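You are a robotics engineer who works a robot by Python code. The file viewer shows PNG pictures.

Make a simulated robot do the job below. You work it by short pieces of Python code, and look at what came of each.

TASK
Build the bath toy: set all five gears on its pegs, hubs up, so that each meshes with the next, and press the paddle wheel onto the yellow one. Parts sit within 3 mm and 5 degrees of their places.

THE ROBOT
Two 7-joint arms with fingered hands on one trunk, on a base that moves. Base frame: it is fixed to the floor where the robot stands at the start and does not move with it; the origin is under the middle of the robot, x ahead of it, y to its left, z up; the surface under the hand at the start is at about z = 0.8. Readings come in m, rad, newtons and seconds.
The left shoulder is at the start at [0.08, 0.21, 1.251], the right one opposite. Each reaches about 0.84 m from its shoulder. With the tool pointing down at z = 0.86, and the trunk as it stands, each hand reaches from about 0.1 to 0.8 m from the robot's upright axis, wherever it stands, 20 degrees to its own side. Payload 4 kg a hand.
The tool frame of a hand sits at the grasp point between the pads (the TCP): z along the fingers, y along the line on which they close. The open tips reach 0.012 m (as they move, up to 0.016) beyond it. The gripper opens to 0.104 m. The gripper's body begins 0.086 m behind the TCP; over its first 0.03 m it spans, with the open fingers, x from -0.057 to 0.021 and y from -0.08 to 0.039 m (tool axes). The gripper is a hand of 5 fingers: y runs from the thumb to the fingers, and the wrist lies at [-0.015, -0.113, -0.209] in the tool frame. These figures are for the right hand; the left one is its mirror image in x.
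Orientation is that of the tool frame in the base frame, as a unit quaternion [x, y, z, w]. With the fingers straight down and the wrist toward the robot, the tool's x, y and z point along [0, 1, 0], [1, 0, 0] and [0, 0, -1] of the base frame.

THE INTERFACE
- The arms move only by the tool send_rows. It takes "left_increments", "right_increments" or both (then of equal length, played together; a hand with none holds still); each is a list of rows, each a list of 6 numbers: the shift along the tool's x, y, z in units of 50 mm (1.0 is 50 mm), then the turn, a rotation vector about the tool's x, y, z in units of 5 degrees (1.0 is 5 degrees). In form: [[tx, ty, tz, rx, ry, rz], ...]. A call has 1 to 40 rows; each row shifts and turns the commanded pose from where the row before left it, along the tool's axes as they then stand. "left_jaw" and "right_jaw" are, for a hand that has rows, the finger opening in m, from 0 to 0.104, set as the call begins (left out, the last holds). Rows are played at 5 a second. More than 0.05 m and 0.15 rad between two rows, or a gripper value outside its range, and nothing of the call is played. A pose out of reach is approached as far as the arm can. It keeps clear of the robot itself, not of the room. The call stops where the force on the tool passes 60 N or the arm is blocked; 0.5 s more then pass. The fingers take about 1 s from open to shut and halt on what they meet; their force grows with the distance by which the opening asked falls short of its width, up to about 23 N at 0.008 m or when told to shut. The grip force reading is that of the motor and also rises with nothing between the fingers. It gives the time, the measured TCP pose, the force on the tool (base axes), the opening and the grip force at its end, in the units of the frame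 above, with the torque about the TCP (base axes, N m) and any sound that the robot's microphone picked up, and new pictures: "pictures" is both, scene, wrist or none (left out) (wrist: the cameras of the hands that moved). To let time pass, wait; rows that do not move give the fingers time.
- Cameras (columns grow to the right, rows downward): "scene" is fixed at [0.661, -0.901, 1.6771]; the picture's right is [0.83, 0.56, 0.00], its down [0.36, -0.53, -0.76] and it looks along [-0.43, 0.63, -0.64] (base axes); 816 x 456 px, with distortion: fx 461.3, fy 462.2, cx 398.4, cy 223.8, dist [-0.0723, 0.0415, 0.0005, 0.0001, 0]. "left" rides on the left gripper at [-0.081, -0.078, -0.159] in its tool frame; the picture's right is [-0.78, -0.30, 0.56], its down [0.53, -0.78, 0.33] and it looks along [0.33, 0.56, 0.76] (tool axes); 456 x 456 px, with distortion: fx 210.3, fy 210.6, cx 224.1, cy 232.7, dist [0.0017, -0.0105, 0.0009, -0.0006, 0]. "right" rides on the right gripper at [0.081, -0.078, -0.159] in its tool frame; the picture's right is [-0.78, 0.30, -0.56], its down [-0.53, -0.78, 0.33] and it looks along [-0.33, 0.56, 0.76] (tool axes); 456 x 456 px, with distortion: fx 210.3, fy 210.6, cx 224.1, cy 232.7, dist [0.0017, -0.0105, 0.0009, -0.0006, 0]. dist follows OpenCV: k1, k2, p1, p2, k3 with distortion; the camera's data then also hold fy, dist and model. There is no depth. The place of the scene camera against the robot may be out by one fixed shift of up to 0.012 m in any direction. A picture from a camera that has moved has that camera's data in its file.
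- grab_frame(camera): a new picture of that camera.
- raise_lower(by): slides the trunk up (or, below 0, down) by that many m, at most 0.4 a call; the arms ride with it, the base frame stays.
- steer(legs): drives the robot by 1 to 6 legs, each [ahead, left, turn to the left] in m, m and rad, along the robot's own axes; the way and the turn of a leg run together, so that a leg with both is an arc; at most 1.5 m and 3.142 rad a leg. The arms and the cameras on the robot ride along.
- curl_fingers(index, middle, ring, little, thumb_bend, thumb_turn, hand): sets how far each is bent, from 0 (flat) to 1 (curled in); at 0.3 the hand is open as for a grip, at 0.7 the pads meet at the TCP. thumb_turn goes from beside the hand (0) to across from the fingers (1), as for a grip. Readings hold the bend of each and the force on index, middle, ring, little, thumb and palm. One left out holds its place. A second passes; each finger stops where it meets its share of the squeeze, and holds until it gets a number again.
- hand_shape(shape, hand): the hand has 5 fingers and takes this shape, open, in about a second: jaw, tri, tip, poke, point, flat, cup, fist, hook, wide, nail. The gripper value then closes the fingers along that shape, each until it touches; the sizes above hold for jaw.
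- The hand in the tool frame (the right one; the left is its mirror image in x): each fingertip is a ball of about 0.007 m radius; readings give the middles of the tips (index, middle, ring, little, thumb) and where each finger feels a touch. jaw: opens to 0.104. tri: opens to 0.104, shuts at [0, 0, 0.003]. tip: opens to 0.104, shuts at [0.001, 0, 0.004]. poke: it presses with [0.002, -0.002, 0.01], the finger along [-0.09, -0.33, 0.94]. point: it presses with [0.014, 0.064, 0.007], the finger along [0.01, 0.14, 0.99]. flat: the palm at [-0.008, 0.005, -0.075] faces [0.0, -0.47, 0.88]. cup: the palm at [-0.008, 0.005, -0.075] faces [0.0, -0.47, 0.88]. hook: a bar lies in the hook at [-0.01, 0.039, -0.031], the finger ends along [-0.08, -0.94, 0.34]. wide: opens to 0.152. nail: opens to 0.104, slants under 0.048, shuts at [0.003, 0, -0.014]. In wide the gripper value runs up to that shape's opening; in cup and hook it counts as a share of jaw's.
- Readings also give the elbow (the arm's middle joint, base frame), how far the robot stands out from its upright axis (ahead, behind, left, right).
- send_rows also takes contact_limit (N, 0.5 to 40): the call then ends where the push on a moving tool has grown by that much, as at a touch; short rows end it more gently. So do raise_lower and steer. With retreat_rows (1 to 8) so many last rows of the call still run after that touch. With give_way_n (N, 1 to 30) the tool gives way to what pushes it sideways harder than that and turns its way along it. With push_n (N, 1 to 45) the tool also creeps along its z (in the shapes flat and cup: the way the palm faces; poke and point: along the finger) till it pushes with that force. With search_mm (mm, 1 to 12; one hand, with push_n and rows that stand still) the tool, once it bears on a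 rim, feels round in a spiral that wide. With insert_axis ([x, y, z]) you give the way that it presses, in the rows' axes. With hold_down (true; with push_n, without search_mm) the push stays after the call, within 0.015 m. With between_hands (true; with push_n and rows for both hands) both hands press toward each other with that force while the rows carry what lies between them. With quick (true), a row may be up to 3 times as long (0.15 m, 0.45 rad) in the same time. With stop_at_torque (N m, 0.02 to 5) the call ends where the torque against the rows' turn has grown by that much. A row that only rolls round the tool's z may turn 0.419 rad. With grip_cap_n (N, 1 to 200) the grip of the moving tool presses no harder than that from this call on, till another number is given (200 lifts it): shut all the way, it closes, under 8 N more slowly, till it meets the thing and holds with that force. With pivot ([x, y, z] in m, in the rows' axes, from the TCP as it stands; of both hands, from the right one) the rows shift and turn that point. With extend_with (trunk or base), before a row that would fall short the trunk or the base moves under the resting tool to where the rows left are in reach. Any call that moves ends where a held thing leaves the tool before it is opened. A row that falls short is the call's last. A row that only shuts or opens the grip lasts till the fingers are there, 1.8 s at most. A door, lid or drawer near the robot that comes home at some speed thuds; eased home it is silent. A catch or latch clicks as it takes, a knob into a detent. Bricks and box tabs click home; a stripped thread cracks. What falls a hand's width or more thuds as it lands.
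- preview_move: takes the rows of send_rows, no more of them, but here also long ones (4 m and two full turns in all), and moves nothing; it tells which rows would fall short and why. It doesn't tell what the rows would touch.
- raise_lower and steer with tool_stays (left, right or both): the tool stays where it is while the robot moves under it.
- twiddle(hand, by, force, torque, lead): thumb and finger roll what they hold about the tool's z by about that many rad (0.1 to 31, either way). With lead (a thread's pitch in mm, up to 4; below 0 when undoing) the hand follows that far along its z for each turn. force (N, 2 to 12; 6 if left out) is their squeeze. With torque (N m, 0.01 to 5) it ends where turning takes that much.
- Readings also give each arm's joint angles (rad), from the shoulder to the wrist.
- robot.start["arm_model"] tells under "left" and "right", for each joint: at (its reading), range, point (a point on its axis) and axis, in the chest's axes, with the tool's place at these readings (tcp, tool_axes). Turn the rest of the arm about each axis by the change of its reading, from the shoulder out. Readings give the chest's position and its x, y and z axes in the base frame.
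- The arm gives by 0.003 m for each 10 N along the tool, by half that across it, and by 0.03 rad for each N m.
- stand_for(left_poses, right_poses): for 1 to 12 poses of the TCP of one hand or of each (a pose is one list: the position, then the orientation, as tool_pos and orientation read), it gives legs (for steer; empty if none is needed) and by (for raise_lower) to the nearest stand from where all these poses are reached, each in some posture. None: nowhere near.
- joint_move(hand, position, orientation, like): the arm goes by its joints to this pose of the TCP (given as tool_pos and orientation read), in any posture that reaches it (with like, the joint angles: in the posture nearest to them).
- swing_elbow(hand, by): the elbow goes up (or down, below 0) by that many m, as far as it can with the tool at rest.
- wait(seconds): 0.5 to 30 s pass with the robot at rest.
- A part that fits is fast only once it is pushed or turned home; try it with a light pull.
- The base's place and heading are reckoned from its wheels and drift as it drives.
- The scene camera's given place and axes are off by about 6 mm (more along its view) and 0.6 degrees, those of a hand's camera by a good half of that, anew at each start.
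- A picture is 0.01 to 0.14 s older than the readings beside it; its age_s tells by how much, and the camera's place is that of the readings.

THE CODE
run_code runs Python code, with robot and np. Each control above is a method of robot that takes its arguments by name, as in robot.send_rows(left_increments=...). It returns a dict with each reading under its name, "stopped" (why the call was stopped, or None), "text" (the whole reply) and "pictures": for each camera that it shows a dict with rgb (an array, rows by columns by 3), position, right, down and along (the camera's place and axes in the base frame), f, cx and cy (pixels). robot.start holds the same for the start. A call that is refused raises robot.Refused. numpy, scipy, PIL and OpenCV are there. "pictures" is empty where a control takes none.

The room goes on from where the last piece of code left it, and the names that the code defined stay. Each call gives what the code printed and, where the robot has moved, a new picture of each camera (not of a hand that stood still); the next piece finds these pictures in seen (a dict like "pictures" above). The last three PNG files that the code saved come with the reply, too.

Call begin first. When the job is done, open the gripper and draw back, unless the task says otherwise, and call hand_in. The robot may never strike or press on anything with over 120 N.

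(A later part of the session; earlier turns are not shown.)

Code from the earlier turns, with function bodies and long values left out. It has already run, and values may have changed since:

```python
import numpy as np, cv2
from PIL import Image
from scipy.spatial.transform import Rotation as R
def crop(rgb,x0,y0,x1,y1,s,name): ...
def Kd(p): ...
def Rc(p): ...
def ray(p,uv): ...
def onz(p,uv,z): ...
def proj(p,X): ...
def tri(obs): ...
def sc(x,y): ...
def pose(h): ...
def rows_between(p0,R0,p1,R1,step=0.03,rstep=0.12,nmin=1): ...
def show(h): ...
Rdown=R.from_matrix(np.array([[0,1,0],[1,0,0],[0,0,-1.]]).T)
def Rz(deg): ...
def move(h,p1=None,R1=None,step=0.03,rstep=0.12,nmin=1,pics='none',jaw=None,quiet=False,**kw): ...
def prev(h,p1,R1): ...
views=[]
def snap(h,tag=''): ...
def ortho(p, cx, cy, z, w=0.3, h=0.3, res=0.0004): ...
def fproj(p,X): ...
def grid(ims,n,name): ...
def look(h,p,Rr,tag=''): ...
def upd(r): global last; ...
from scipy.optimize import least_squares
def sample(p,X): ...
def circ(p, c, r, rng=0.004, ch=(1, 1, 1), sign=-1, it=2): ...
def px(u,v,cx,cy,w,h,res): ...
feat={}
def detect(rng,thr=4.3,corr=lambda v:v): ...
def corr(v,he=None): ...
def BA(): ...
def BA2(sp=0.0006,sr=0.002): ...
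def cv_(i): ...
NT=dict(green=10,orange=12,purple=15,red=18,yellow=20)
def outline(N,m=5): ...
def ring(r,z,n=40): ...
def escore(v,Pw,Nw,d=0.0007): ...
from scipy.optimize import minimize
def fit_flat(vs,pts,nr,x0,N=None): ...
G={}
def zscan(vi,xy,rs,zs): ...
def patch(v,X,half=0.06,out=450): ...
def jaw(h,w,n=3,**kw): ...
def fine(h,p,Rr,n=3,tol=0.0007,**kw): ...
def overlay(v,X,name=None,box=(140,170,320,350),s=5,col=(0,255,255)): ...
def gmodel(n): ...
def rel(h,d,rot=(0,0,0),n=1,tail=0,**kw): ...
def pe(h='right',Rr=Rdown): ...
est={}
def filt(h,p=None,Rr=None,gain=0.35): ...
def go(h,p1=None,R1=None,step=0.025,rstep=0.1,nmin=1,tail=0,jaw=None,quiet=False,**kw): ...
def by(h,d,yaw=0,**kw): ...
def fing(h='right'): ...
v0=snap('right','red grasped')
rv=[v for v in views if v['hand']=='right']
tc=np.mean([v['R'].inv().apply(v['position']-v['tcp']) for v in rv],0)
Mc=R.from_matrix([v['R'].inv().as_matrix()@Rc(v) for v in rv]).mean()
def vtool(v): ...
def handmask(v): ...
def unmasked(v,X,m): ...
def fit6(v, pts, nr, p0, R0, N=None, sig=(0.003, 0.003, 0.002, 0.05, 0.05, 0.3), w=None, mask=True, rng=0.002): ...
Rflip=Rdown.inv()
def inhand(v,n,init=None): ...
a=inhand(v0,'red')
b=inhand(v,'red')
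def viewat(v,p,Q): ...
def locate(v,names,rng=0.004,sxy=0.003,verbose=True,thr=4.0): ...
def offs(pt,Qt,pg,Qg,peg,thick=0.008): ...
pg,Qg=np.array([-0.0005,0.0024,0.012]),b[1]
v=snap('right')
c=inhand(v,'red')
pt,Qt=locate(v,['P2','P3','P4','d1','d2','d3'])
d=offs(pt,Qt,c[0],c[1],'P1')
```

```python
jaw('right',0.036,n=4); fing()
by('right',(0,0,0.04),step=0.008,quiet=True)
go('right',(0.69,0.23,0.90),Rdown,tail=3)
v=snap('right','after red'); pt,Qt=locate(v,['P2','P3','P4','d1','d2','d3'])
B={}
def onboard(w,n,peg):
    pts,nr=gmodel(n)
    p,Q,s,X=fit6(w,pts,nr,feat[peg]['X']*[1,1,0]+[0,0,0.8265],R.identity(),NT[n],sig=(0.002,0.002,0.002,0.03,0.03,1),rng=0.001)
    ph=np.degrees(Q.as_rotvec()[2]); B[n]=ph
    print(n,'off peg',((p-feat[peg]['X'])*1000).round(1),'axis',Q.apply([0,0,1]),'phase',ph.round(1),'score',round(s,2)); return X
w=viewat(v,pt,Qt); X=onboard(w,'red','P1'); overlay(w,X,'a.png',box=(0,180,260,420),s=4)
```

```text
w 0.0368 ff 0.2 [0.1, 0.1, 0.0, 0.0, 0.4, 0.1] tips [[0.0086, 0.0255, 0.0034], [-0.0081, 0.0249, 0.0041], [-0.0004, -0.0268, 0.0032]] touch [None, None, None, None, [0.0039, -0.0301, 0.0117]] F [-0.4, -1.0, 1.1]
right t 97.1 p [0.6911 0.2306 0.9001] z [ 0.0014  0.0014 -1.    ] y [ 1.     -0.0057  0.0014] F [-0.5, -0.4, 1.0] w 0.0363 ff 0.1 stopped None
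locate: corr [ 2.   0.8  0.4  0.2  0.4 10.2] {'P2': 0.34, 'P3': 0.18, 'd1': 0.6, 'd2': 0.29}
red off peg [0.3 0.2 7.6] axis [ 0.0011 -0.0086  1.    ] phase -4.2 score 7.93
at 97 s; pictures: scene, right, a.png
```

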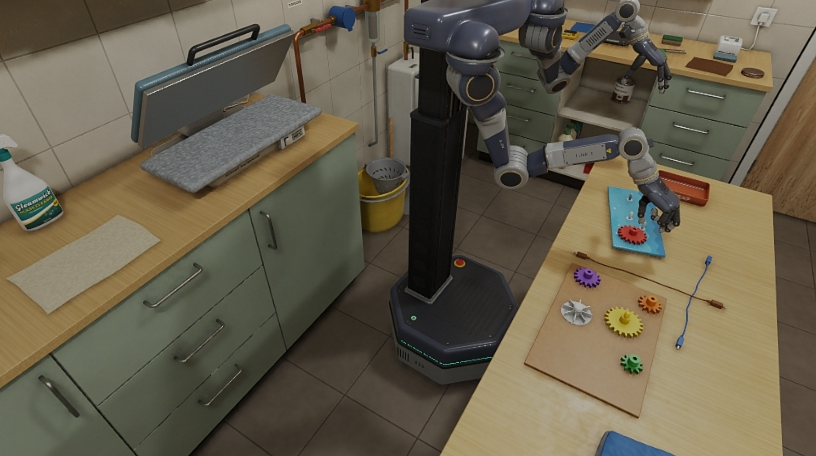

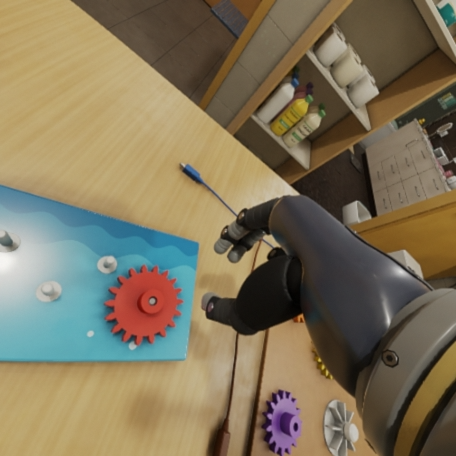

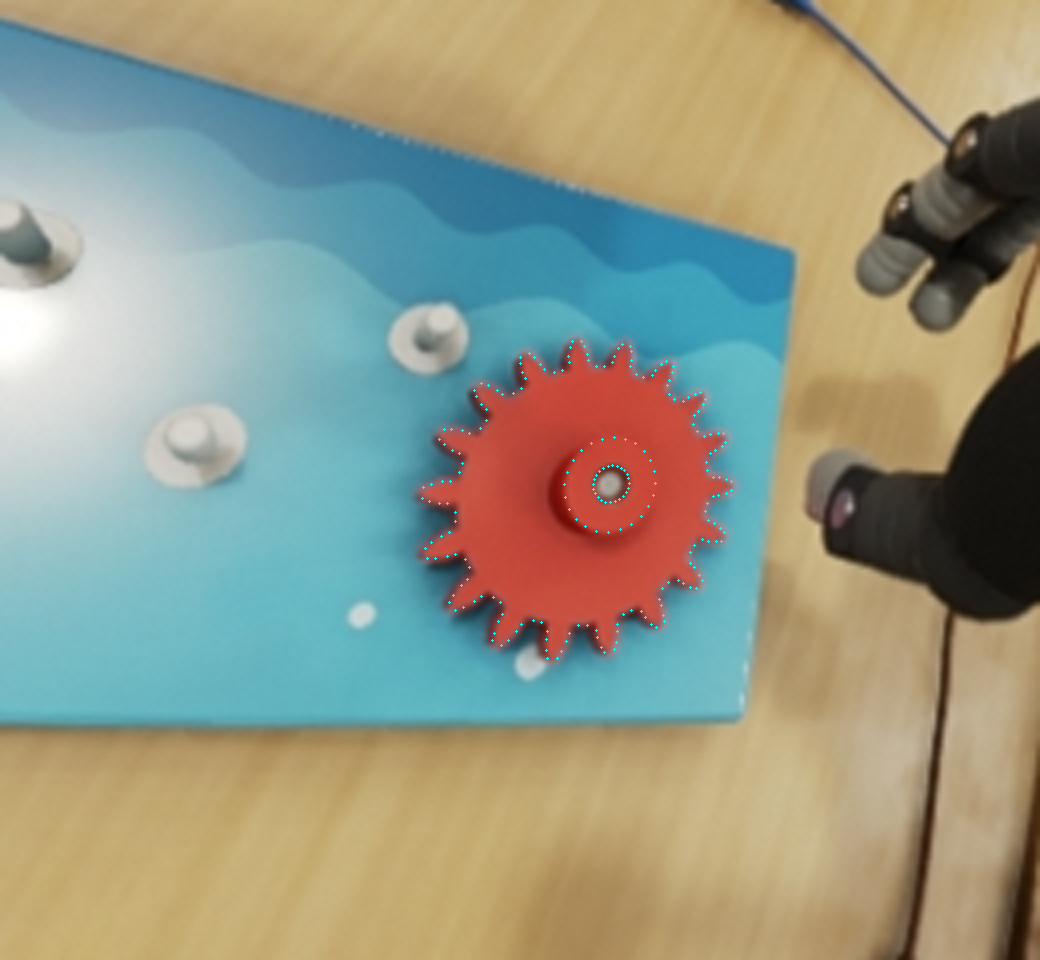

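```python
def above(n,yaw=0,z=0.852,w=0.04):
    g=G[n]/1000; Rr=Rz(yaw)*Rdown; xy=g[:2]-Rr.apply([-0.0005,0.002,0])[:2]
    go('right',(*xy,0.90),Rr,jaw=w,quiet=True)
    go('right',(*xy,z),Rr,step=0.015,tail=3)
    v=snap('right','above '+n); vt=vtool(v); pts,nr=gmodel(n)
    p0=v['R'].inv().apply(np.array([g[0],g[1],0.8188])-v['tcp'])
    p,Q,s,X=fit6(vt,pts,nr,p0,v['R'].inv()*Rz(G[n][3]),NT[n],sig=(0.003,0.003,0.001,0.01,0.01,0.3))
    print(n,'in tool',(p*1000).round(1),'expected',(p0*1000).round(1),'score',round(s,2))
    overlay(vt,X,'a.png',s=4); return p,Q
pa,Qa=above('green')
```

```text
right t 102.6 p [ 0.7576 -0.1678  0.8534] z [ 0.0014  0.0014 -1.    ] y [ 1.     -0.0057  0.0014] F [0.7, -0.6, -0.1] w 0.0392 ff 0.0 stopped None
green in tool [-0.9  1.9 34.4] expected [-0.3  2.6 34.6] score 6.67
at 103 s; pictures: scene, right, a.png
```

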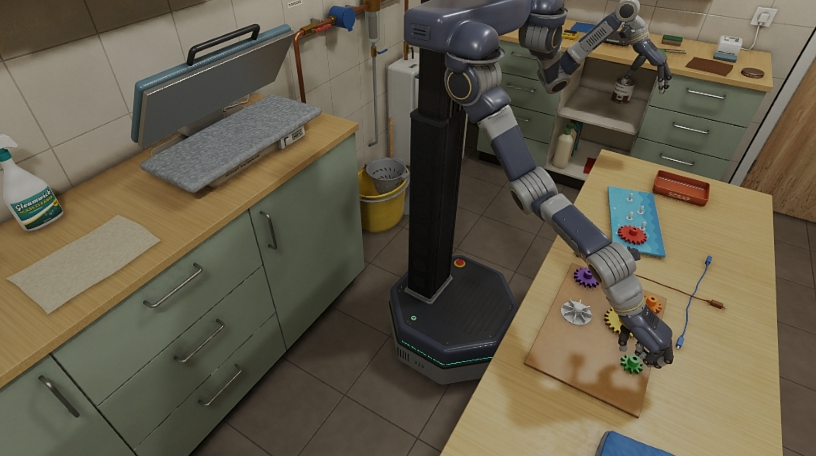

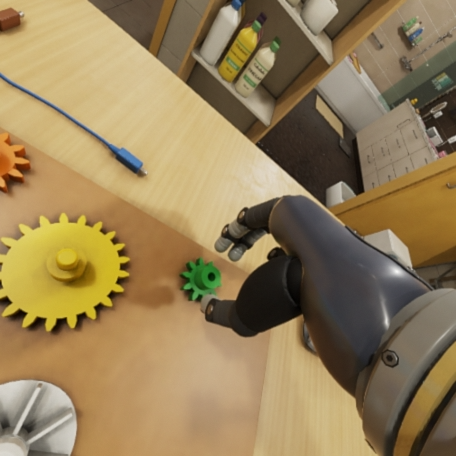

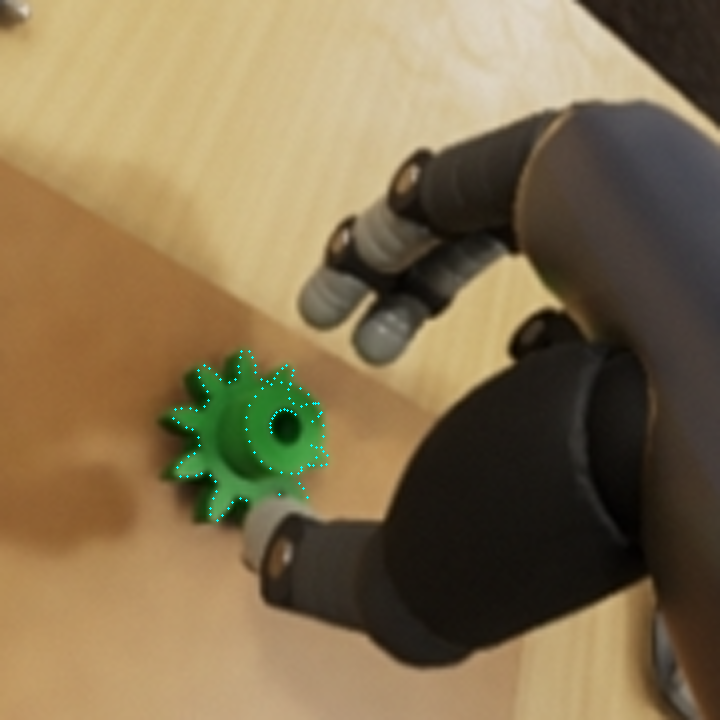

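```python
def pick(n,pa,depth=0.013):
    d=est['right'][1].apply(pa-np.array([-0.0005,0.002,depth]))
    by('right',d,step=0.003,contact_limit=4,tail=1)
    jaw('right',0.0,n=5,grip_cap_n=14); fing()
    v0=snap('right',n+' grasped'); a=inhand(v0,n)
    by('right',(0,0,0.035),step=0.008,tail=2); fing()
    v=snap('right',n+' lifted'); b=inhand(v,n,a[:2])
    grid([a[2],b[2]],2,'a.png'); return a,b
a,b=pick('green',pa)
```

```text
right t 104.8 p [ 0.76   -0.1674  0.8325] z [ 0.0028 -0.     -1.    ] y [ 1.     -0.0057  0.0028] F [0.3, 1.4, -0.7] w 0.0392 ff 0.1 stopped None
w 0.0132 ff 13.8 [4.9, 10.6, 0.1, 0.0, 11.2, 0.0] tips [[0.0085, 0.007, 0.0022], [-0.009, 0.0156, 0.0039], [0.0008, -0.0131, 0.0019]] touch [[0.0039, 0.0044, 0.0036], [-0.0079, 0.0128, 0.004], None, None, [-0.0012, -0.0079, 0.0017]] F [-0.4, -0.8, 0.8]
green in tool [-1.383   0.8727 12.6186] axis [-0.0327 -0.1057 -0.9939] phase -7.0 score 5.37
right t 108.8 p [ 0.7595 -0.167   0.8671] z [ 0.0028 -0.     -1.    ] y [ 1.     -0.0057  0.0028] F [-0.4, 0.3, 0.2] w 0.0119 ff 13.8 stopped None
w 0.0119 ff 13.8 [3.5, 10.2, 0.0, 0.1, 11.2, 0.1] tips [[0.0085, 0.007, 0.0022], [-0.009, 0.0156, 0.0039], [0.0008, -0.0131, 0.0019]] touch [[0.0041, 0.0041, 0.0036], [-0.0079, 0.011, 0.0034], None, None, [-0.0015, -0.0084, 0.0043]] F [-0.4, 0.3, 0.2]
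green in tool [-2.2827  0.8163 14.5784] axis [-0.0791 -0.093  -0.9925] phase -9.1 score 6.54
at 109 s; pictures: scene, right, a.png
```

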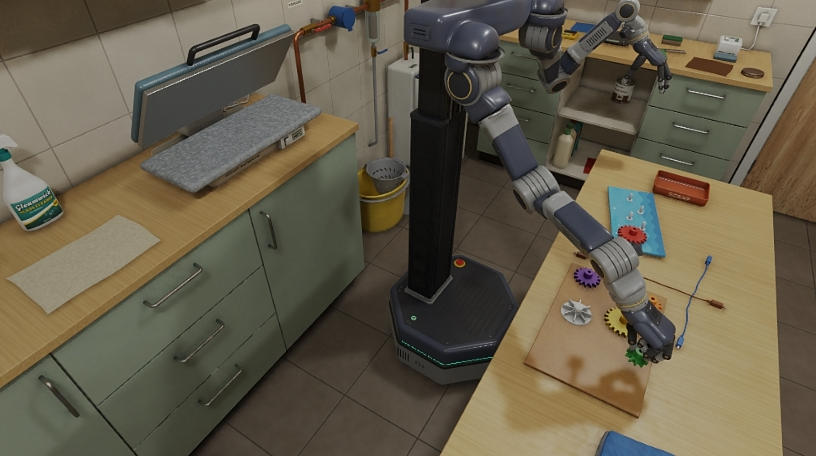

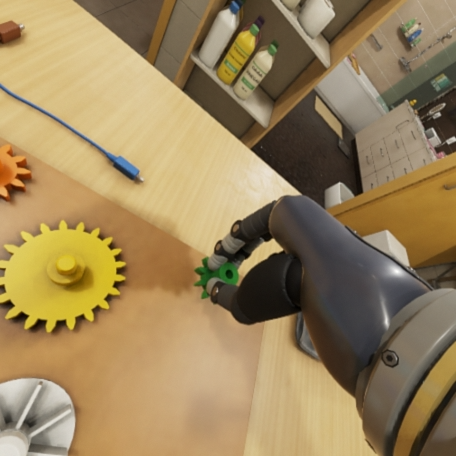

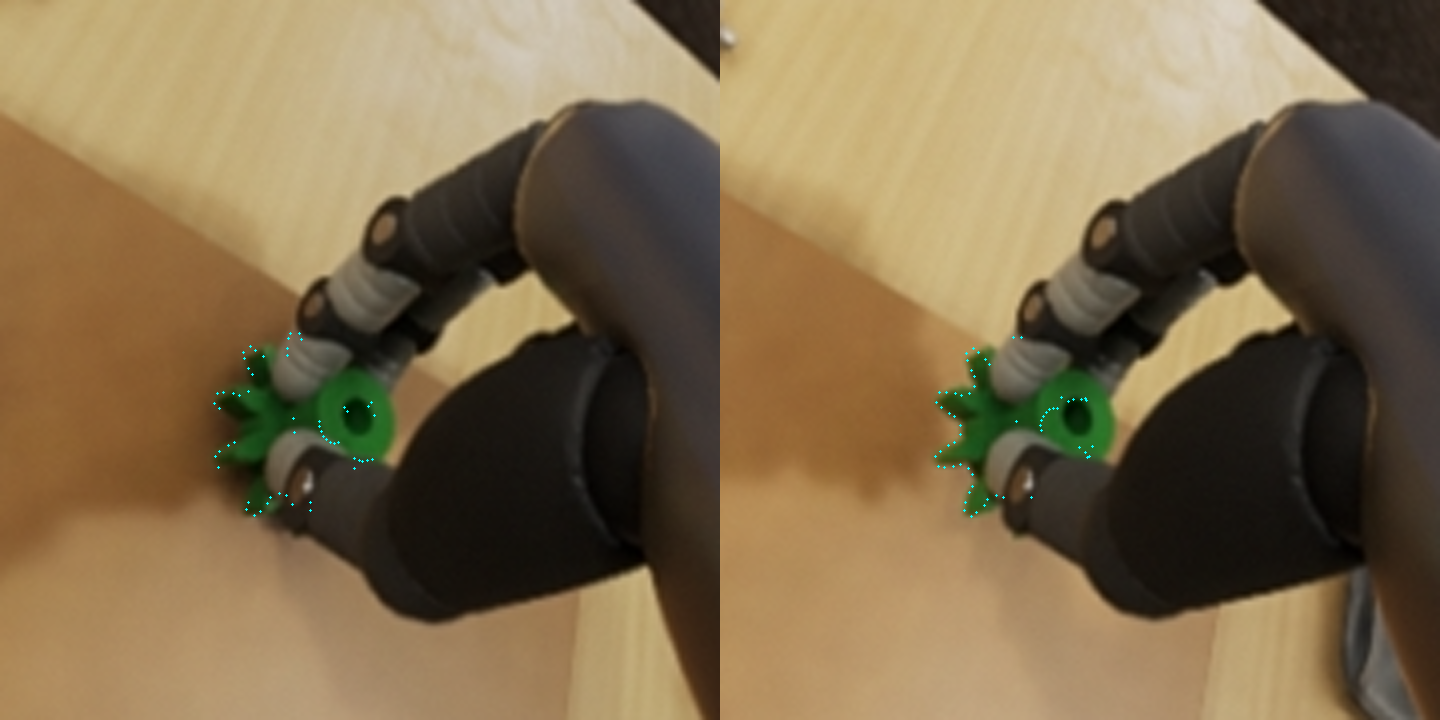

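```python
by('right',(0,0,-0.025),step=0.006,quiet=True)
by('right',(0,0,-0.012),step=0.0015,contact_limit=2.5); fing()
jaw('right',0.04,n=4); fing()
by('right',(0,0,0.02),step=0.005,tail=3)
def relook(n,rng=0.008):
    v=snap('right','above '+n); vt=vtool(v); pts,nr=gmodel(n); g=G[n]/1000
    p0=v['R'].inv().apply(np.array([g[0],g[1],0.8188])-v['tcp'])
    p,Q,s,X=fit6(vt,pts,nr,p0,v['R'].inv()*Rz(G[n][3]),NT[n],sig=(0.008,0.008,0.001,0.01,0.01,0.5),rng=rng)
    print(n,'in tool',(p*1000).round(1),'expected',(p0*1000).round(1),'score',round(s,2))
    G[n]=np.r_[(v['tcp']+v['R'].apply(p))*1000,np.degrees((v['R']*Q).as_rotvec()[2])]; print(G[n])
    overlay(vt,X,'a.png',s=4); return p,Q
pa,Qa=relook('green')
```

```text
right t 112.6 p [ 0.7595 -0.1688  0.8315] z [ 0.0028 -0.     -1.    ] y [ 1.     -0.0057  0.0028] F [-1.0, 0.0, 1.8] w 0.0121 ff 13.9 stopped None
w 0.0121 ff 13.9 [3.3, 12.1, 0.1, 0.0, 12.6, 0.0] tips [[0.0089, 0.0058, 0.0024], [-0.0087, 0.0146, 0.0031], [-0.0008, -0.0129, 0.0023]] touch [[0.0035, 0.0049, 0.0025], [-0.0078, 0.0114, 0.0027], None, None, [-0.0019, -0.0075, 0.0013]] F [-1.0, 0.0, 1.8]
w 0.0408 ff 0.1 [0.1, 0.0, 0.0, 0.1, 0.1, 0.0] tips [[0.0082, 0.0274, 0.0039], [-0.0082, 0.0275, 0.004], [0.0003, -0.0279, 0.0031]] touch [[0.0035, 0.0049, 0.0025], [-0.0078, 0.0114, 0.0027], None, None, [-0.0019, -0.0075, 0.0013]] F [-1.0, 0.8, 0.2]
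right t 116.1 p [ 0.7586 -0.1671  0.8494] z [ 0.0014  0.0014 -1.    ] y [ 1.     -0.0057  0.0014] F [0.3, 0.2, 0.2] w 0.0408 ff 0.1 stopped None
green in tool [-7.4  1.6 30.3] expected [-1.   1.6 30.6] score 6.59
[ 760.2462 -174.5147  819.1384   24.5771]
at 116 s; pictures: scene, right, a.png
```

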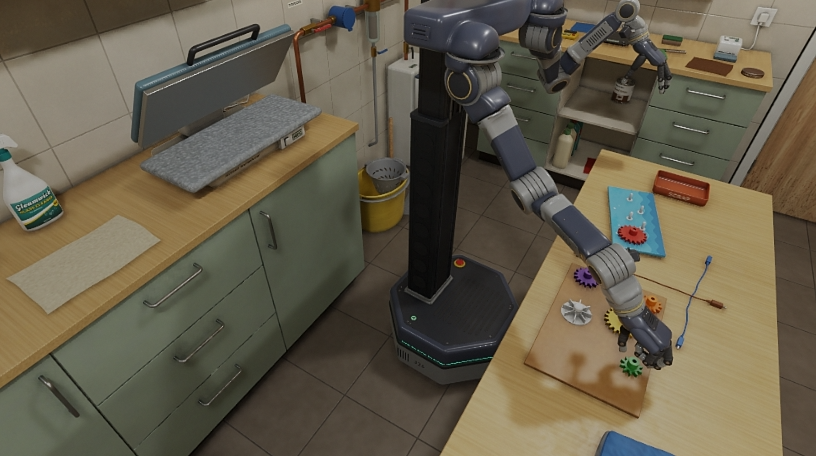

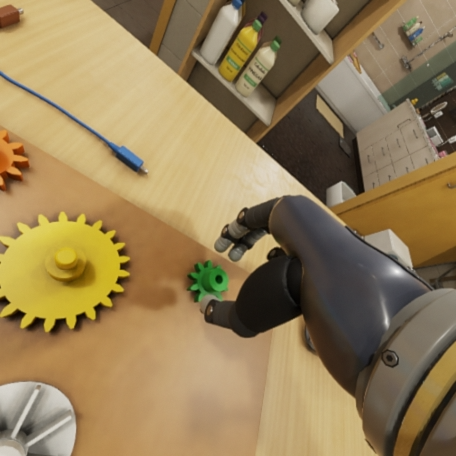

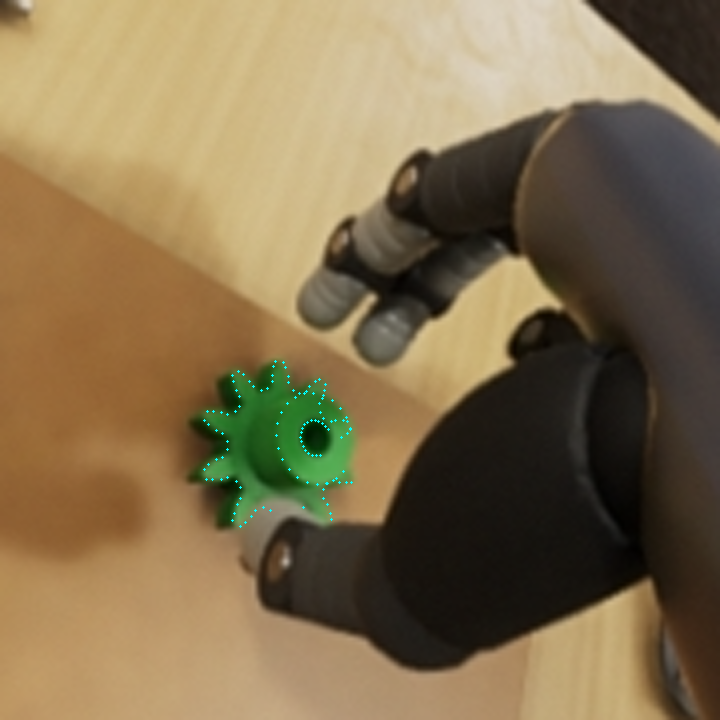

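```python
def gmask_fix(): pass
def down(pa,depth=0.013,x=0.0):
    d=est['right'][1].apply(pa-np.array([x,0.0015,depth]))
    by('right',(d[0],d[1],0),step=0.004,quiet=True)
    by('right',(0,0,d[2]),step=0.003,contact_limit=4,tail=1)
down(pa)
for w_ in (0.022,0.018,0.0145):
    jaw('right',w_,n=3,grip_cap_n=200); fing()
v0=snap('right'); overlay(v0,None,'a.png',s=4);
```

```text
right t 119.1 p [ 0.7592 -0.174   0.8322] z [ 0.0028 -0.     -1.    ] y [ 1.     -0.0057  0.0028] F [1.0, 0.8, 1.2] w 0.0408 ff 0.0 stopped None
w 0.0209 ff 0.1 [0.0, 0.0, 0.1, 0.0, 0.0, 0.0] tips [[0.0083, 0.0171, 0.0036], [-0.0088, 0.0183, 0.004], [0.0004, -0.0188, 0.0024]] touch [[0.0035, 0.0049, 0.0025], [-0.0078, 0.0114, 0.0027], None, None, [-0.0019, -0.0075, 0.0013]] F [0.0, -0.1, -1.1]
w 0.0183 ff 2.6 [0.9, 2.6, 0.0, 0.0, 3.3, 0.0] tips [[0.0082, 0.016, 0.0033], [-0.0089, 0.0156, 0.0038], [0.0002, -0.0144, 0.0028]] touch [[0.0057, 0.011, 0.0035], [-0.0074, 0.0114, 0.0034], None, None, [-0.0003, -0.0082, 0.0032]] F [-0.3, -0.4, 0.8]
w 0.0172 ff 5.5 [1.5, 4.2, 0.0, 0.0, 5.3, 0.0] tips [[0.0094, 0.0146, 0.0028], [-0.0089, 0.0156, 0.0038], [0.0002, -0.0144, 0.0028]] touch [[0.0058, 0.0102, 0.003], [-0.008, 0.0107, 0.004], None, None, [-0.0011, -0.009, 0.0027]] F [0.2, 0.7, -0.5]
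at 123 s; pictures: scene, right, a.png
```

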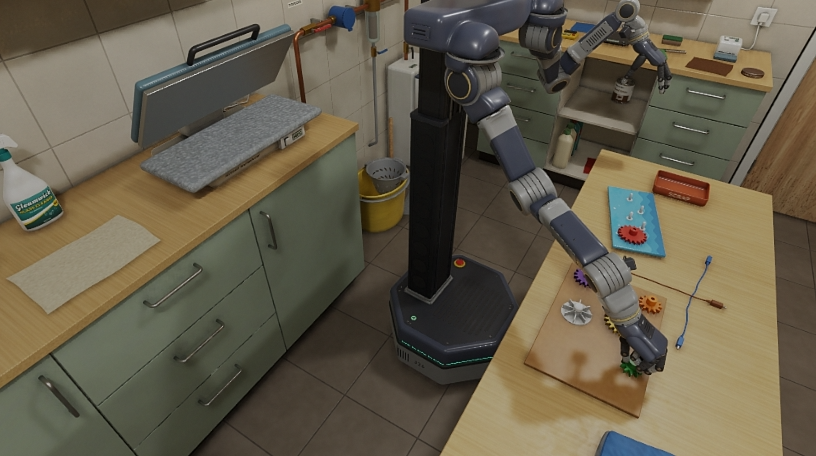

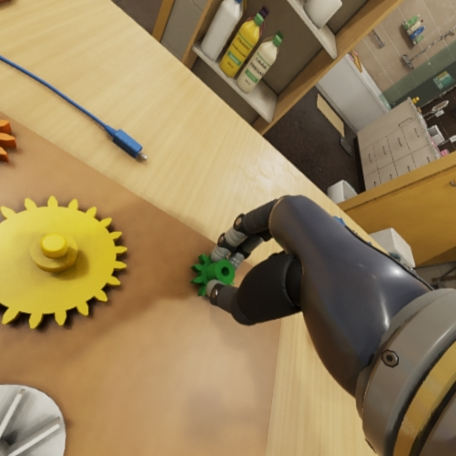

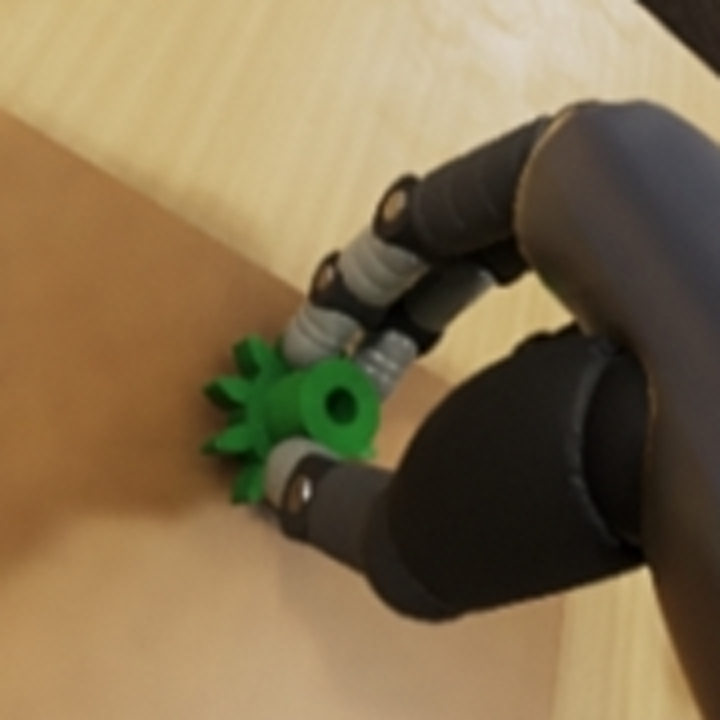

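```python
jaw('right',0.0112,n=3); fing()
v0=snap('right')
by('right',(0,0,0.035),step=0.008,tail=2); fing()
v=snap('right')
def handmask(v):
    im=np.asarray(v['rgb']).astype(int); mx=im.max(2); c=mx-im.min(2)
    m=((c<0.25*mx+8)&(mx<200))
    m[:, :195]=False; m[:190]=False
    m=cv2.morphologyEx(m.astype(np.uint8),cv2.MORPH_OPEN,np.ones((3,3),np.uint8))
    m=cv2.morphologyEx(m,cv2.MORPH_CLOSE,np.ones((5,5),np.uint8))
    k,lab,st,_=cv2.connectedComponentsWithStats(m); m=np.isin(lab,[i for i in range(1,k) if st[i,4]>150]).astype(np.uint8)
    return cv2.dilate(m,np.ones((5,5),np.uint8))>0
def inside(n,X):
    N=NT[n]; rp=N*0.002; r=np.hypot(X[...,0],X[...,1]); a=np.arctan2(X[...,1],X[...,0]); a=(a+np.pi/N)%(2*np.pi/N)-np.pi/N
    u=r*np.cos(a); w=np.abs(r*np.sin(a)); z=X[...,2]
    body=(r<rp-0.0044)|((w<np.interp(u,[rp-0.0042,rp,rp+0.0037],[0.0026,0.0024,0.0008])-0.0002)&(u<rp+0.0036))
    s=(body&(z<0)&(z>-0.008))|((r<0.0108)&(z>=0)&(z<0.016))
    if n=='yellow': s|=(r<0.0053)&(z>0)&(z<0.029)
    return s
def vmodel(n,cam):
    p,nr=outline(NT[n]); L=[(p,nr,1.0),(p-[0,0,0.008],nr,1.0),(*ring(0.011,0.016,36),1.0),(*ring(0.011,0.0,24),0.5)]
    L.append((*ring(0.0043,0.016,24),1.5) if n!='yellow' else (*ring(0.0046,0.0295,20),1.0))
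    ca=np.arctan2(cam[1],cam[0])
    for sg in(1,-1):
        u=np.array([np.cos(ca+sg*1.48),np.sin(ca+sg*1.48),0]); L.append((u*0.011+np.outer(np.linspace(0.003,0.014,6),[0,0,1]),np.tile(u,(6,1)),1.0))
    P_=np.concatenate([l[0] for l in L]); N_=np.concatenate([l[1] for l in L]); W=np.concatenate([np.full(len(l[0]),l[2]) for l in L])
    d=cam-P_; d/=np.linalg.norm(d,axis=1,keepdims=True)
    t=np.arange(0.0007,0.045,0.0004)
    ok=~inside(n,P_[:,None]+d[:,None]*t[None,:,None]).any(1)
    return P_[ok],N_[ok],W[ok]
def fitgear(w,n,p0,R0,sig=(0.004,0.004,0.002,0.04,0.04,0.5),rng=0.003,mask=True):
    # coarse: top face only, then all visible edges
    P_,N_,W=vmodel(n,R0.inv().apply(w['position']-p0)); top=P_[:,2]>-0.004
    P0,N0=gmodel(n); W0=np.r_[np.ones(len(P0)-48),np.full(48,2.0)]
    best=None
    for ph in np.linspace(-.5,.5,6,endpoint=False)*2*np.pi/NT[n]:
        Q0=R0*R.from_rotvec([0,0,ph]); P_,N_,W=vmodel(n,Q0.inv().apply(w['position']-p0))
        m=handmask(w) if mask else np.zeros((456,456),bool); ok=unmasked(w,Q0.apply(P_)+p0,m)
        for dx in np.arange(-rng,rng+1e-6,0.001):
            for dy in np.arange(-rng,rng+1e-6,0.001):
                p=p0+[dx,dy,0]; s=np.average(escore(w,Q0.apply(P_[ok])+p,Q0.apply(N_[ok]),0.001),weights=W[ok])
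                if best is None or s>best[0]: best=(s,p,Q0)
    s,p,Q=best
    for k in range(2):
        P_,N_,W=vmodel(n,Q.inv().apply(w['position']-p))
        p,Q,s,X=fit6(w,P_,N_,p,Q,None,sig=sig,w=W,rng=0,mask=mask)
    return p,Q,s,X
def inhand(v,n,init=None,**kw):
    vt=vtool(v); p0,R0=(np.array([0,0.002,0.0125]),Rflip) if init is None else init
    p,Q,s,X=fitgear(vt,n,p0,R0,**kw)
    print(n,'in tool',(p*1000).round(2),'axis',Q.apply([0,0,1]),'phase',np.degrees((Rflip.inv()*Q).as_rotvec()[2]).round(1),'score',round(s,2))
    return p,Q,overlay(vt,X,box=(165,215,285,335),s=5)
a=inhand(v0,'green'); b=inhand(v,'green')
grid([a[2],b[2]],2,'a.png')
```

```text
w 0.0179 ff 13.1 [3.9, 7.1, 0.0, 0.0, 10.6, 0.0] tips [[0.0088, 0.0149, 0.0027], [-0.0099, 0.015, 0.0038], [0.0012, -0.0129, 0.0022]] touch [[0.0057, 0.0091, 0.0023], [-0.0077, 0.0111, 0.0026], None, None, [-0.0013, -0.0077, 0.0021]] F [-0.4, -0.5, -0.4]
right t 125.2 p [ 0.7587 -0.1753  0.868 ] z [ 0.0028 -0.     -1.    ] y [ 1.     -0.0057  0.0028] F [0.1, 0.7, -0.6] w 0.0175 ff 12.8 stopped None
w 0.0175 ff 12.8 [3.6, 7.2, 0.0, 0.0, 10.3, 0.0] tips [[0.0088, 0.0149, 0.0027], [-0.009, 0.0152, 0.004], [0.0012, -0.0129, 0.0022]] touch [[0.0059, 0.0097, 0.0034], [-0.0081, 0.0108, 0.0031], None, None, [-0.0011, -0.0075, 0.0021]] F [0.1, 0.7, -0.6]
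green in tool [-0.79  2.5  10.5 ] axis [-0.0305  0.0355 -0.9989] phase -13.1 score 5.96
green in tool [-0.88  2.22 10.07] axis [-0.0098  0.0329 -0.9994] phase -13.3 score 6.88
at 125 s; pictures: scene, right, a.png
```

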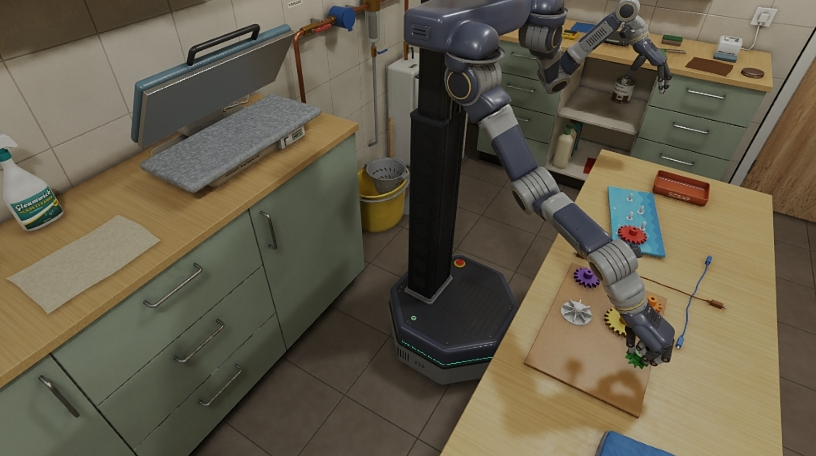

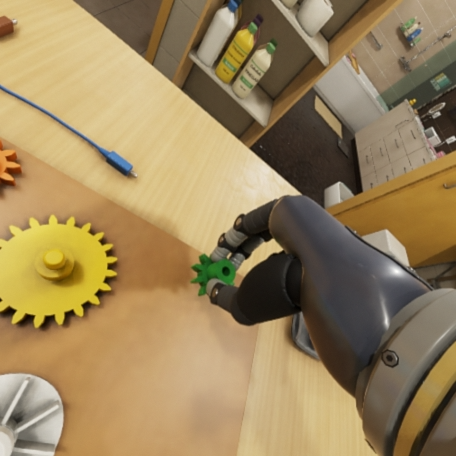

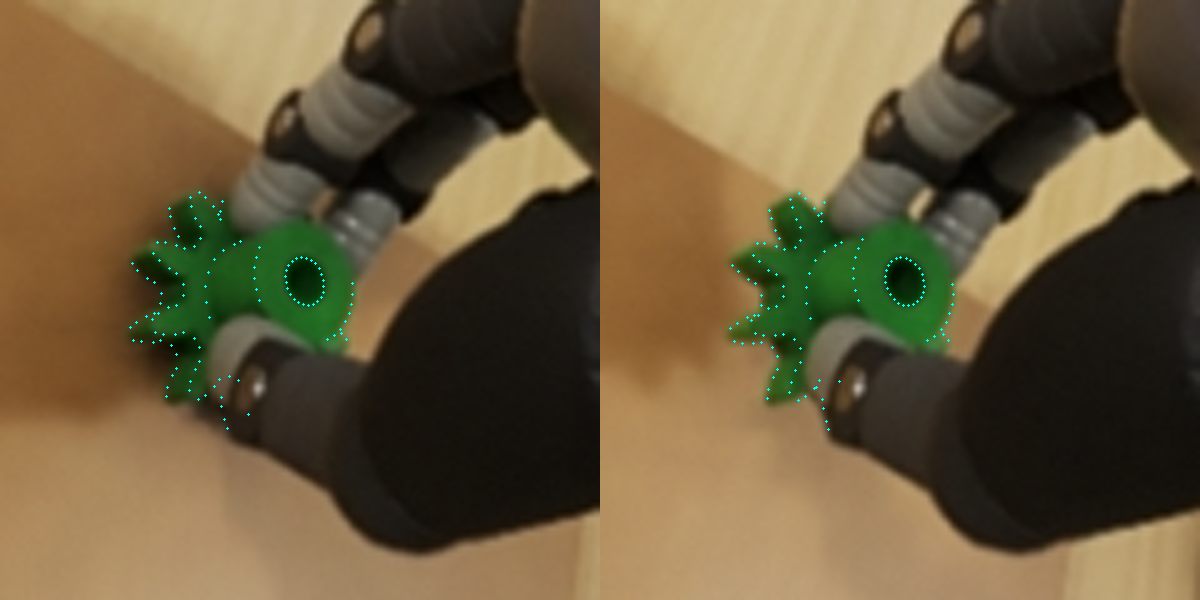

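```python
def meshphase(n1,p1,n2,p2):
    d=feat[p2]['X']-feat[p1]['X']; al=np.degrees(np.arctan2(d[1],d[0])); s1=360/NT[n1]; s2=360/NT[n2]
    off=(B[n1]-al+s1/2)%s1-s1/2
    return (al+180-off*NT[n1]/NT[n2]-s2/2)%s2
def wrap(a,s): return (a+s/2)%s-s/2
tp=meshphase('red','P1','green','P2'); yaw=wrap(tp-(-13.2)-10,36)+10; print(tp,yaw)
go('right',(0.75,-0.15,0.91),quiet=True)
go('right',(0.674,0.314,0.91),Rz(yaw)*Rdown,quiet=True)
go('right',(0.674,0.314,0.874),tail=3)
v=snap('right'); 
c=inhand(v,'green',(np.array([-0.002,0.003,0.0127]),b[1]),sig=(0.004,0.004,0.0001,0.02,0.02,0.5),rng=0.001)
c2=inhand(v,'green',(np.array([-0.002,0.003,0.012]),b[1]),rng=0.001)
grid([c[2],c2[2]],2,'a.png')
pt,Qt=locate(v,['P3','P4','P5','d2','d3']); d=offs(pt,Qt,c[0],c[1],'P2'); d=offs(pt,Qt,c2[0],c2[1],'P2')
```

```text
12.856832745775506 26.05683274577551
right t 131.8 p [0.6725 0.3132 0.8735] z [-0.0036 -0.0096 -0.9999] y [ 0.8957  0.4446 -0.0074] F [0.2, -0.4, -0.4] w 0.0166 ff 11.0 stopped None
green in tool [-2.35  2.99 12.68] axis [-0.0028  0.021  -0.9998] phase -12.1 score 7.75
green in tool [-1.39  2.1  10.5 ] axis [ 0.0065  0.0122 -0.9999] phase -12.2 score 7.79
locate: corr [ 1.4  0.3 -0.3  0.  -0.4  2.5] {'P3': 0.02, 'P4': 0.08, 'd2': 0.09, 'd3': 0.05}
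peg - hole (mm) [-1.59  2.97] bottom z 0.8525 axis [0.0232 0.0163 0.9996]
peg - hole (mm) [-0.46  2.52] bottom z 0.8547 axis [0.0112 0.0208 0.9997]
at 132 s; pictures: scene, right, a.png
```

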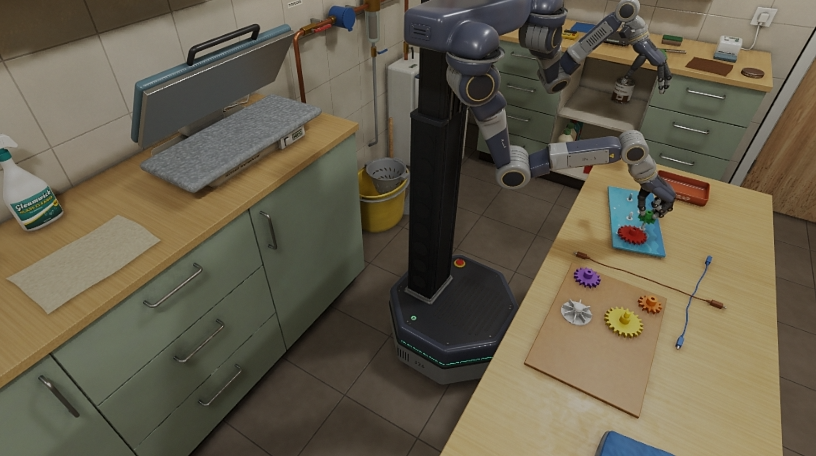

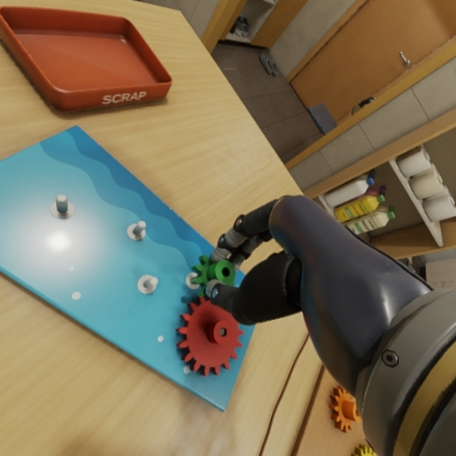

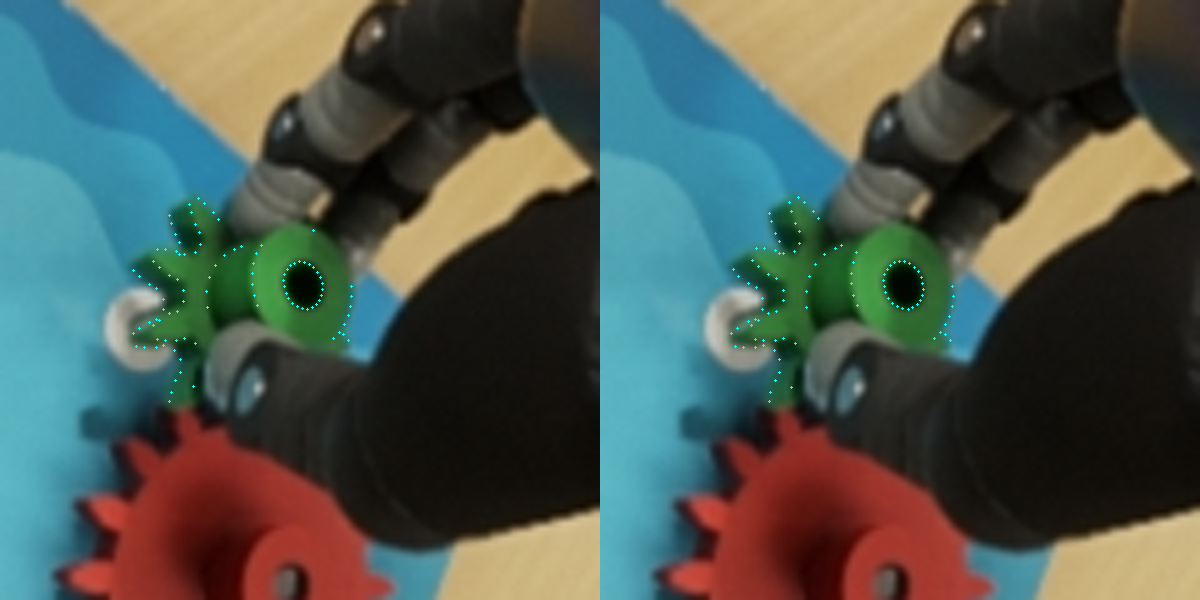

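```python
def align(n,peg,prev,pprev,names,init,zt,zbot=0.844,dz_sig=0.0003,do=True):
    v=snap('right'); p0=np.array(init[0]); p0[2]=zt
    c=inhand(v,n,(p0,init[1]),sig=(0.004,0.004,dz_sig,0.02,0.02,0.5),rng=0.001)
    pt,Qt=locate(v,names); d=offs(pt,Qt,c[0],c[1],peg)
    ph=np.degrees((Qt*c[1]).as_rotvec()[2]); dy=wrap(meshphase(prev,pprev,n,peg)-ph,360/NT[n]); print('phase error',round(dy,1))
    Image.fromarray(c[2]).save('a.png')
    if do:
        o=Qt.apply(c[0]); dd=o-Rz(dy).apply(o)
        by('right',(d[0]+dd[0],d[1]+dd[1],zbot-(feat[peg]['X'][2]-d[2])),yaw=dy,step=0.004,tail=3,contact_limit=4)
    return c,d,dy
nm=['P3','P4','P5','d2','d3']
c,d,dy=align('green','P2','red','P1',nm,c,0.0122)
c,d,dy=align('green','P2','red','P1',nm,c,0.0122,do=False); fing()
```

```text
green in tool [-2.12  2.74 12.11] axis [-0.0004  0.0191 -0.9998] phase -12.1 score 7.75
locate: corr [ 1.3  0.3 -0.2  0.1 -0.3  2.4] {'P3': 0.1, 'P4': 0.14, 'd2': 0.18, 'd3': 0.15}
peg - hole (mm) [-1.24  2.84] bottom z 0.8532 axis [0.0206 0.0176 0.9996]
phase error -1.6
right t 133.4 p [0.6714 0.3172 0.8638] z [ 0.0012 -0.0055 -1.    ] y [ 0.9081  0.4187 -0.0012] F [-0.5, -0.9, -0.2] w 0.0165 ff 10.8 stopped None
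green in tool [-2.47  2.76 12.09] axis [ 0.0043  0.023  -0.9997] phase -11.1 score 7.49
locate: corr [ 1.1  0.4  0.   0.6 -0.4  1.5] {'P3': 0.1, 'P4': 0.15, 'd2': 0.09, 'd3': 0.16}
peg - hole (mm) [-0.18 -0.86] bottom z 0.8438 axis [0.0175 0.0185 0.9997]
phase error -0.9
w 0.0165 ff 10.8 [2.5, 6.9, 0.0, 0.0, 8.9, 0.0] tips [[0.0087, 0.0132, 0.0032], [-0.0086, 0.0144, 0.0031], [0.0005, -0.0145, 0.0034]] touch [[0.006, 0.0091, 0.0026], [-0.0081, 0.0116, 0.0034], None, None, [-0.0021, -0.0092, 0.0031]] F [-0.5, -0.9, -0.2]
at 133 s; pictures: scene, right, a.png
```

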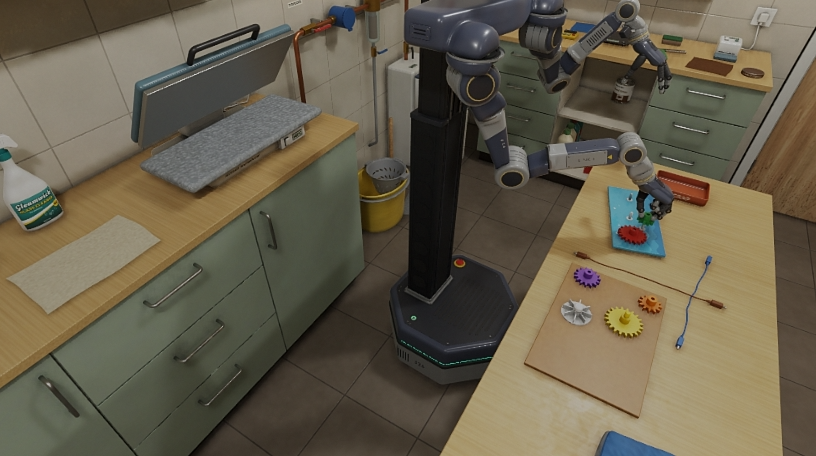

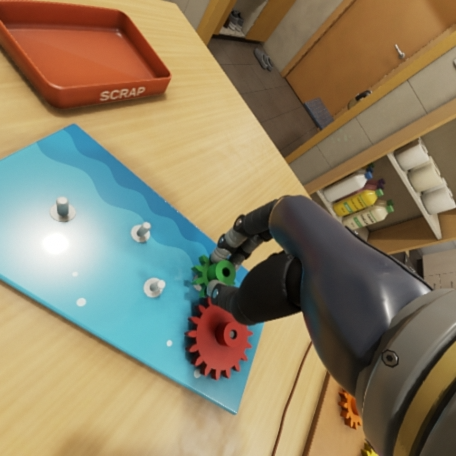

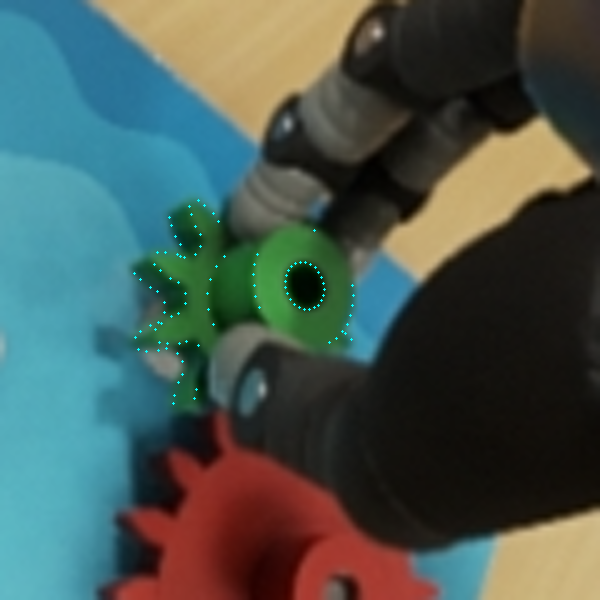

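```python
by('right',(d[0],d[1],0),yaw=dy,tail=1,quiet=True)
r=by('right',(0,0,-0.028),step=0.0015,contact_limit=3.5); fing()
c,d,dy=align('green','P2','red','P1',nm,c,0.012,do=False)
```

```text
right t 138.7 p [0.6711 0.3167 0.8385] z [ 0.0001 -0.0072 -1.    ] y [ 0.9148  0.404  -0.0028] F [-0.5, -1.5, 1.4] w 0.0152 ff 15.8 stopped stopped in row 19 (right hand): the force on the tool changed by as much as was asked; the commanded pose now lies on the row's line, as far along as the tool got
w 0.0152 ff 15.8 [4.8, 9.9, 0.0, 0.1, 13.4, 0.1] tips [[0.0087, 0.0132, 0.0032], [-0.0085, 0.0155, 0.004], [0.0003, -0.0125, 0.0029]] touch [[0.006, 0.0106, 0.0035], [-0.0071, 0.0106, 0.0043], None, None, [-0.0017, -0.008, 0.0028]] F [-0.5, -1.5, 1.4]
green in tool [-2.09  2.7  11.89] axis [-0.0032  0.0336 -0.9994] phase -11.7 score 6.68
locate: corr [ 1.9 -0.7  0.7  1.8 -0.5  1.9] {'P3': 0.11, 'P4': 0.3, 'd2': 0.18, 'd3': 0.34}
peg - hole (mm) [-0.29  0.39] bottom z 0.8193 axis [0.0314 0.0161 0.9994]
phase error 0.6
at 139 s; pictures: scene, right, a.png
```

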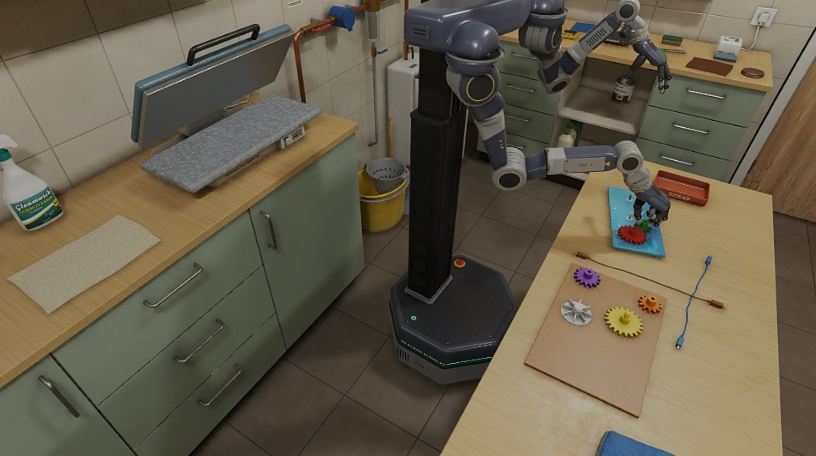

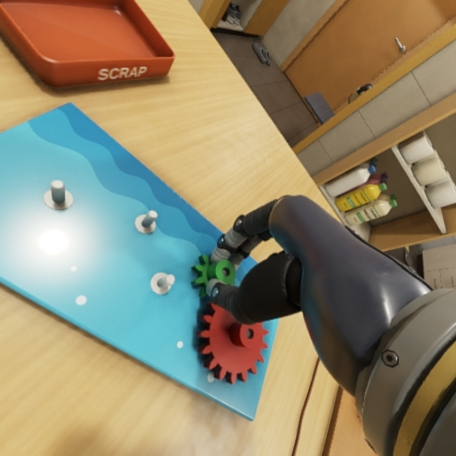

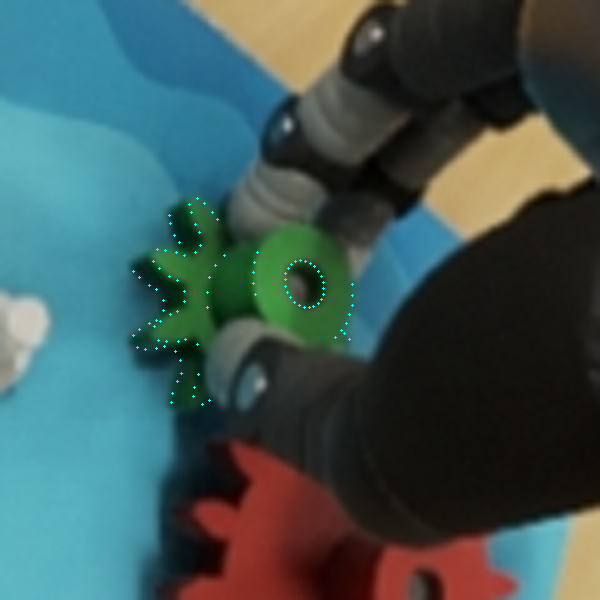

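```python
def release(w=0.032):
    jaw('right',w,n=4); fing()
    by('right',(0,0,0.04),step=0.008,quiet=True)
def onboard(w,n,peg):
    p,Q,s,X=fitgear(w,n,feat[peg]['X']*[1,1,0]+[0,0,0.8268],R.identity(),sig=(0.002,0.002,0.002,0.02,0.02,1),rng=0.001)
    ph=np.degrees(Q.as_rotvec()[2]); B[n]=ph
    print(n,'off peg',((p-feat[peg]['X'])*1000).round(1),'axis',Q.apply([0,0,1]),'phase',ph.round(1),'score',round(s,2)); return X
ORDER=[('red','P1'),('green','P2'),('purple','P3'),('orange','P4'),('yellow','P5')]
def inspect(k,names,ctr):
    v=snap('right','inspect'); pt,Qt=locate(v,names); w=viewat(v,pt,Qt)
    X=np.concatenate([onboard(w,n,p) for n,p in ORDER[k[0]:k[1]]])
    for (n1,p1),(n2,p2) in zip(ORDER[k[0]:k[1]-1],ORDER[k[0]+1:k[1]]): print(n1,n2,'mesh error deg',round(wrap(meshphase(n1,p1,n2,p2)-B[n2],360/NT[n2]),1))
    Image.fromarray(ortho(w,*ctr,0.8268,0.2,0.14,0.0002)).save('b.png'); overlay(w,X,'a.png',box=(0,160,260,420),s=3); return w
release()
go('right',(0.72,0.27,0.90),Rz(15)*Rdown,tail=3)
w=inspect((0,2),nm,(0.66,0.30))
```

```text
w 0.0316 ff 0.1 [0.1, 0.1, 0.0, 0.0, 0.0, 0.0] tips [[0.0095, 0.0224, 0.0038], [-0.0077, 0.0225, 0.0034], [0.0, -0.0244, 0.0023]] touch [[0.006, 0.0106, 0.0035], [-0.0071, 0.0106, 0.0043], None, None, [-0.0017, -0.008, 0.0028]] F [0.6, 0.1, -0.8]
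right t 143.4 p [0.7194 0.2692 0.9001] z [-0.0044  0.0008 -1.    ] y [ 0.9647  0.2635 -0.004 ] F [-0.6, 0.2, 0.2] w 0.0316 ff 0.0 stopped None
locate: corr [2.7 0.3 0.2 0.1 0.1 4.1] {'P3': 0.05, 'd2': 0.06}
red off peg [-0.1 -0.1  7.8] axis [-0.0013 -0.004   1.    ] phase -4.6 score 7.98
green off peg [0.1 0.5 8.8] axis [0.014  0.0026 0.9999] phase 13.7 score 7.5
red green mesh error deg 0.0
at 143 s; pictures: scene, right, b.png, a.png
```

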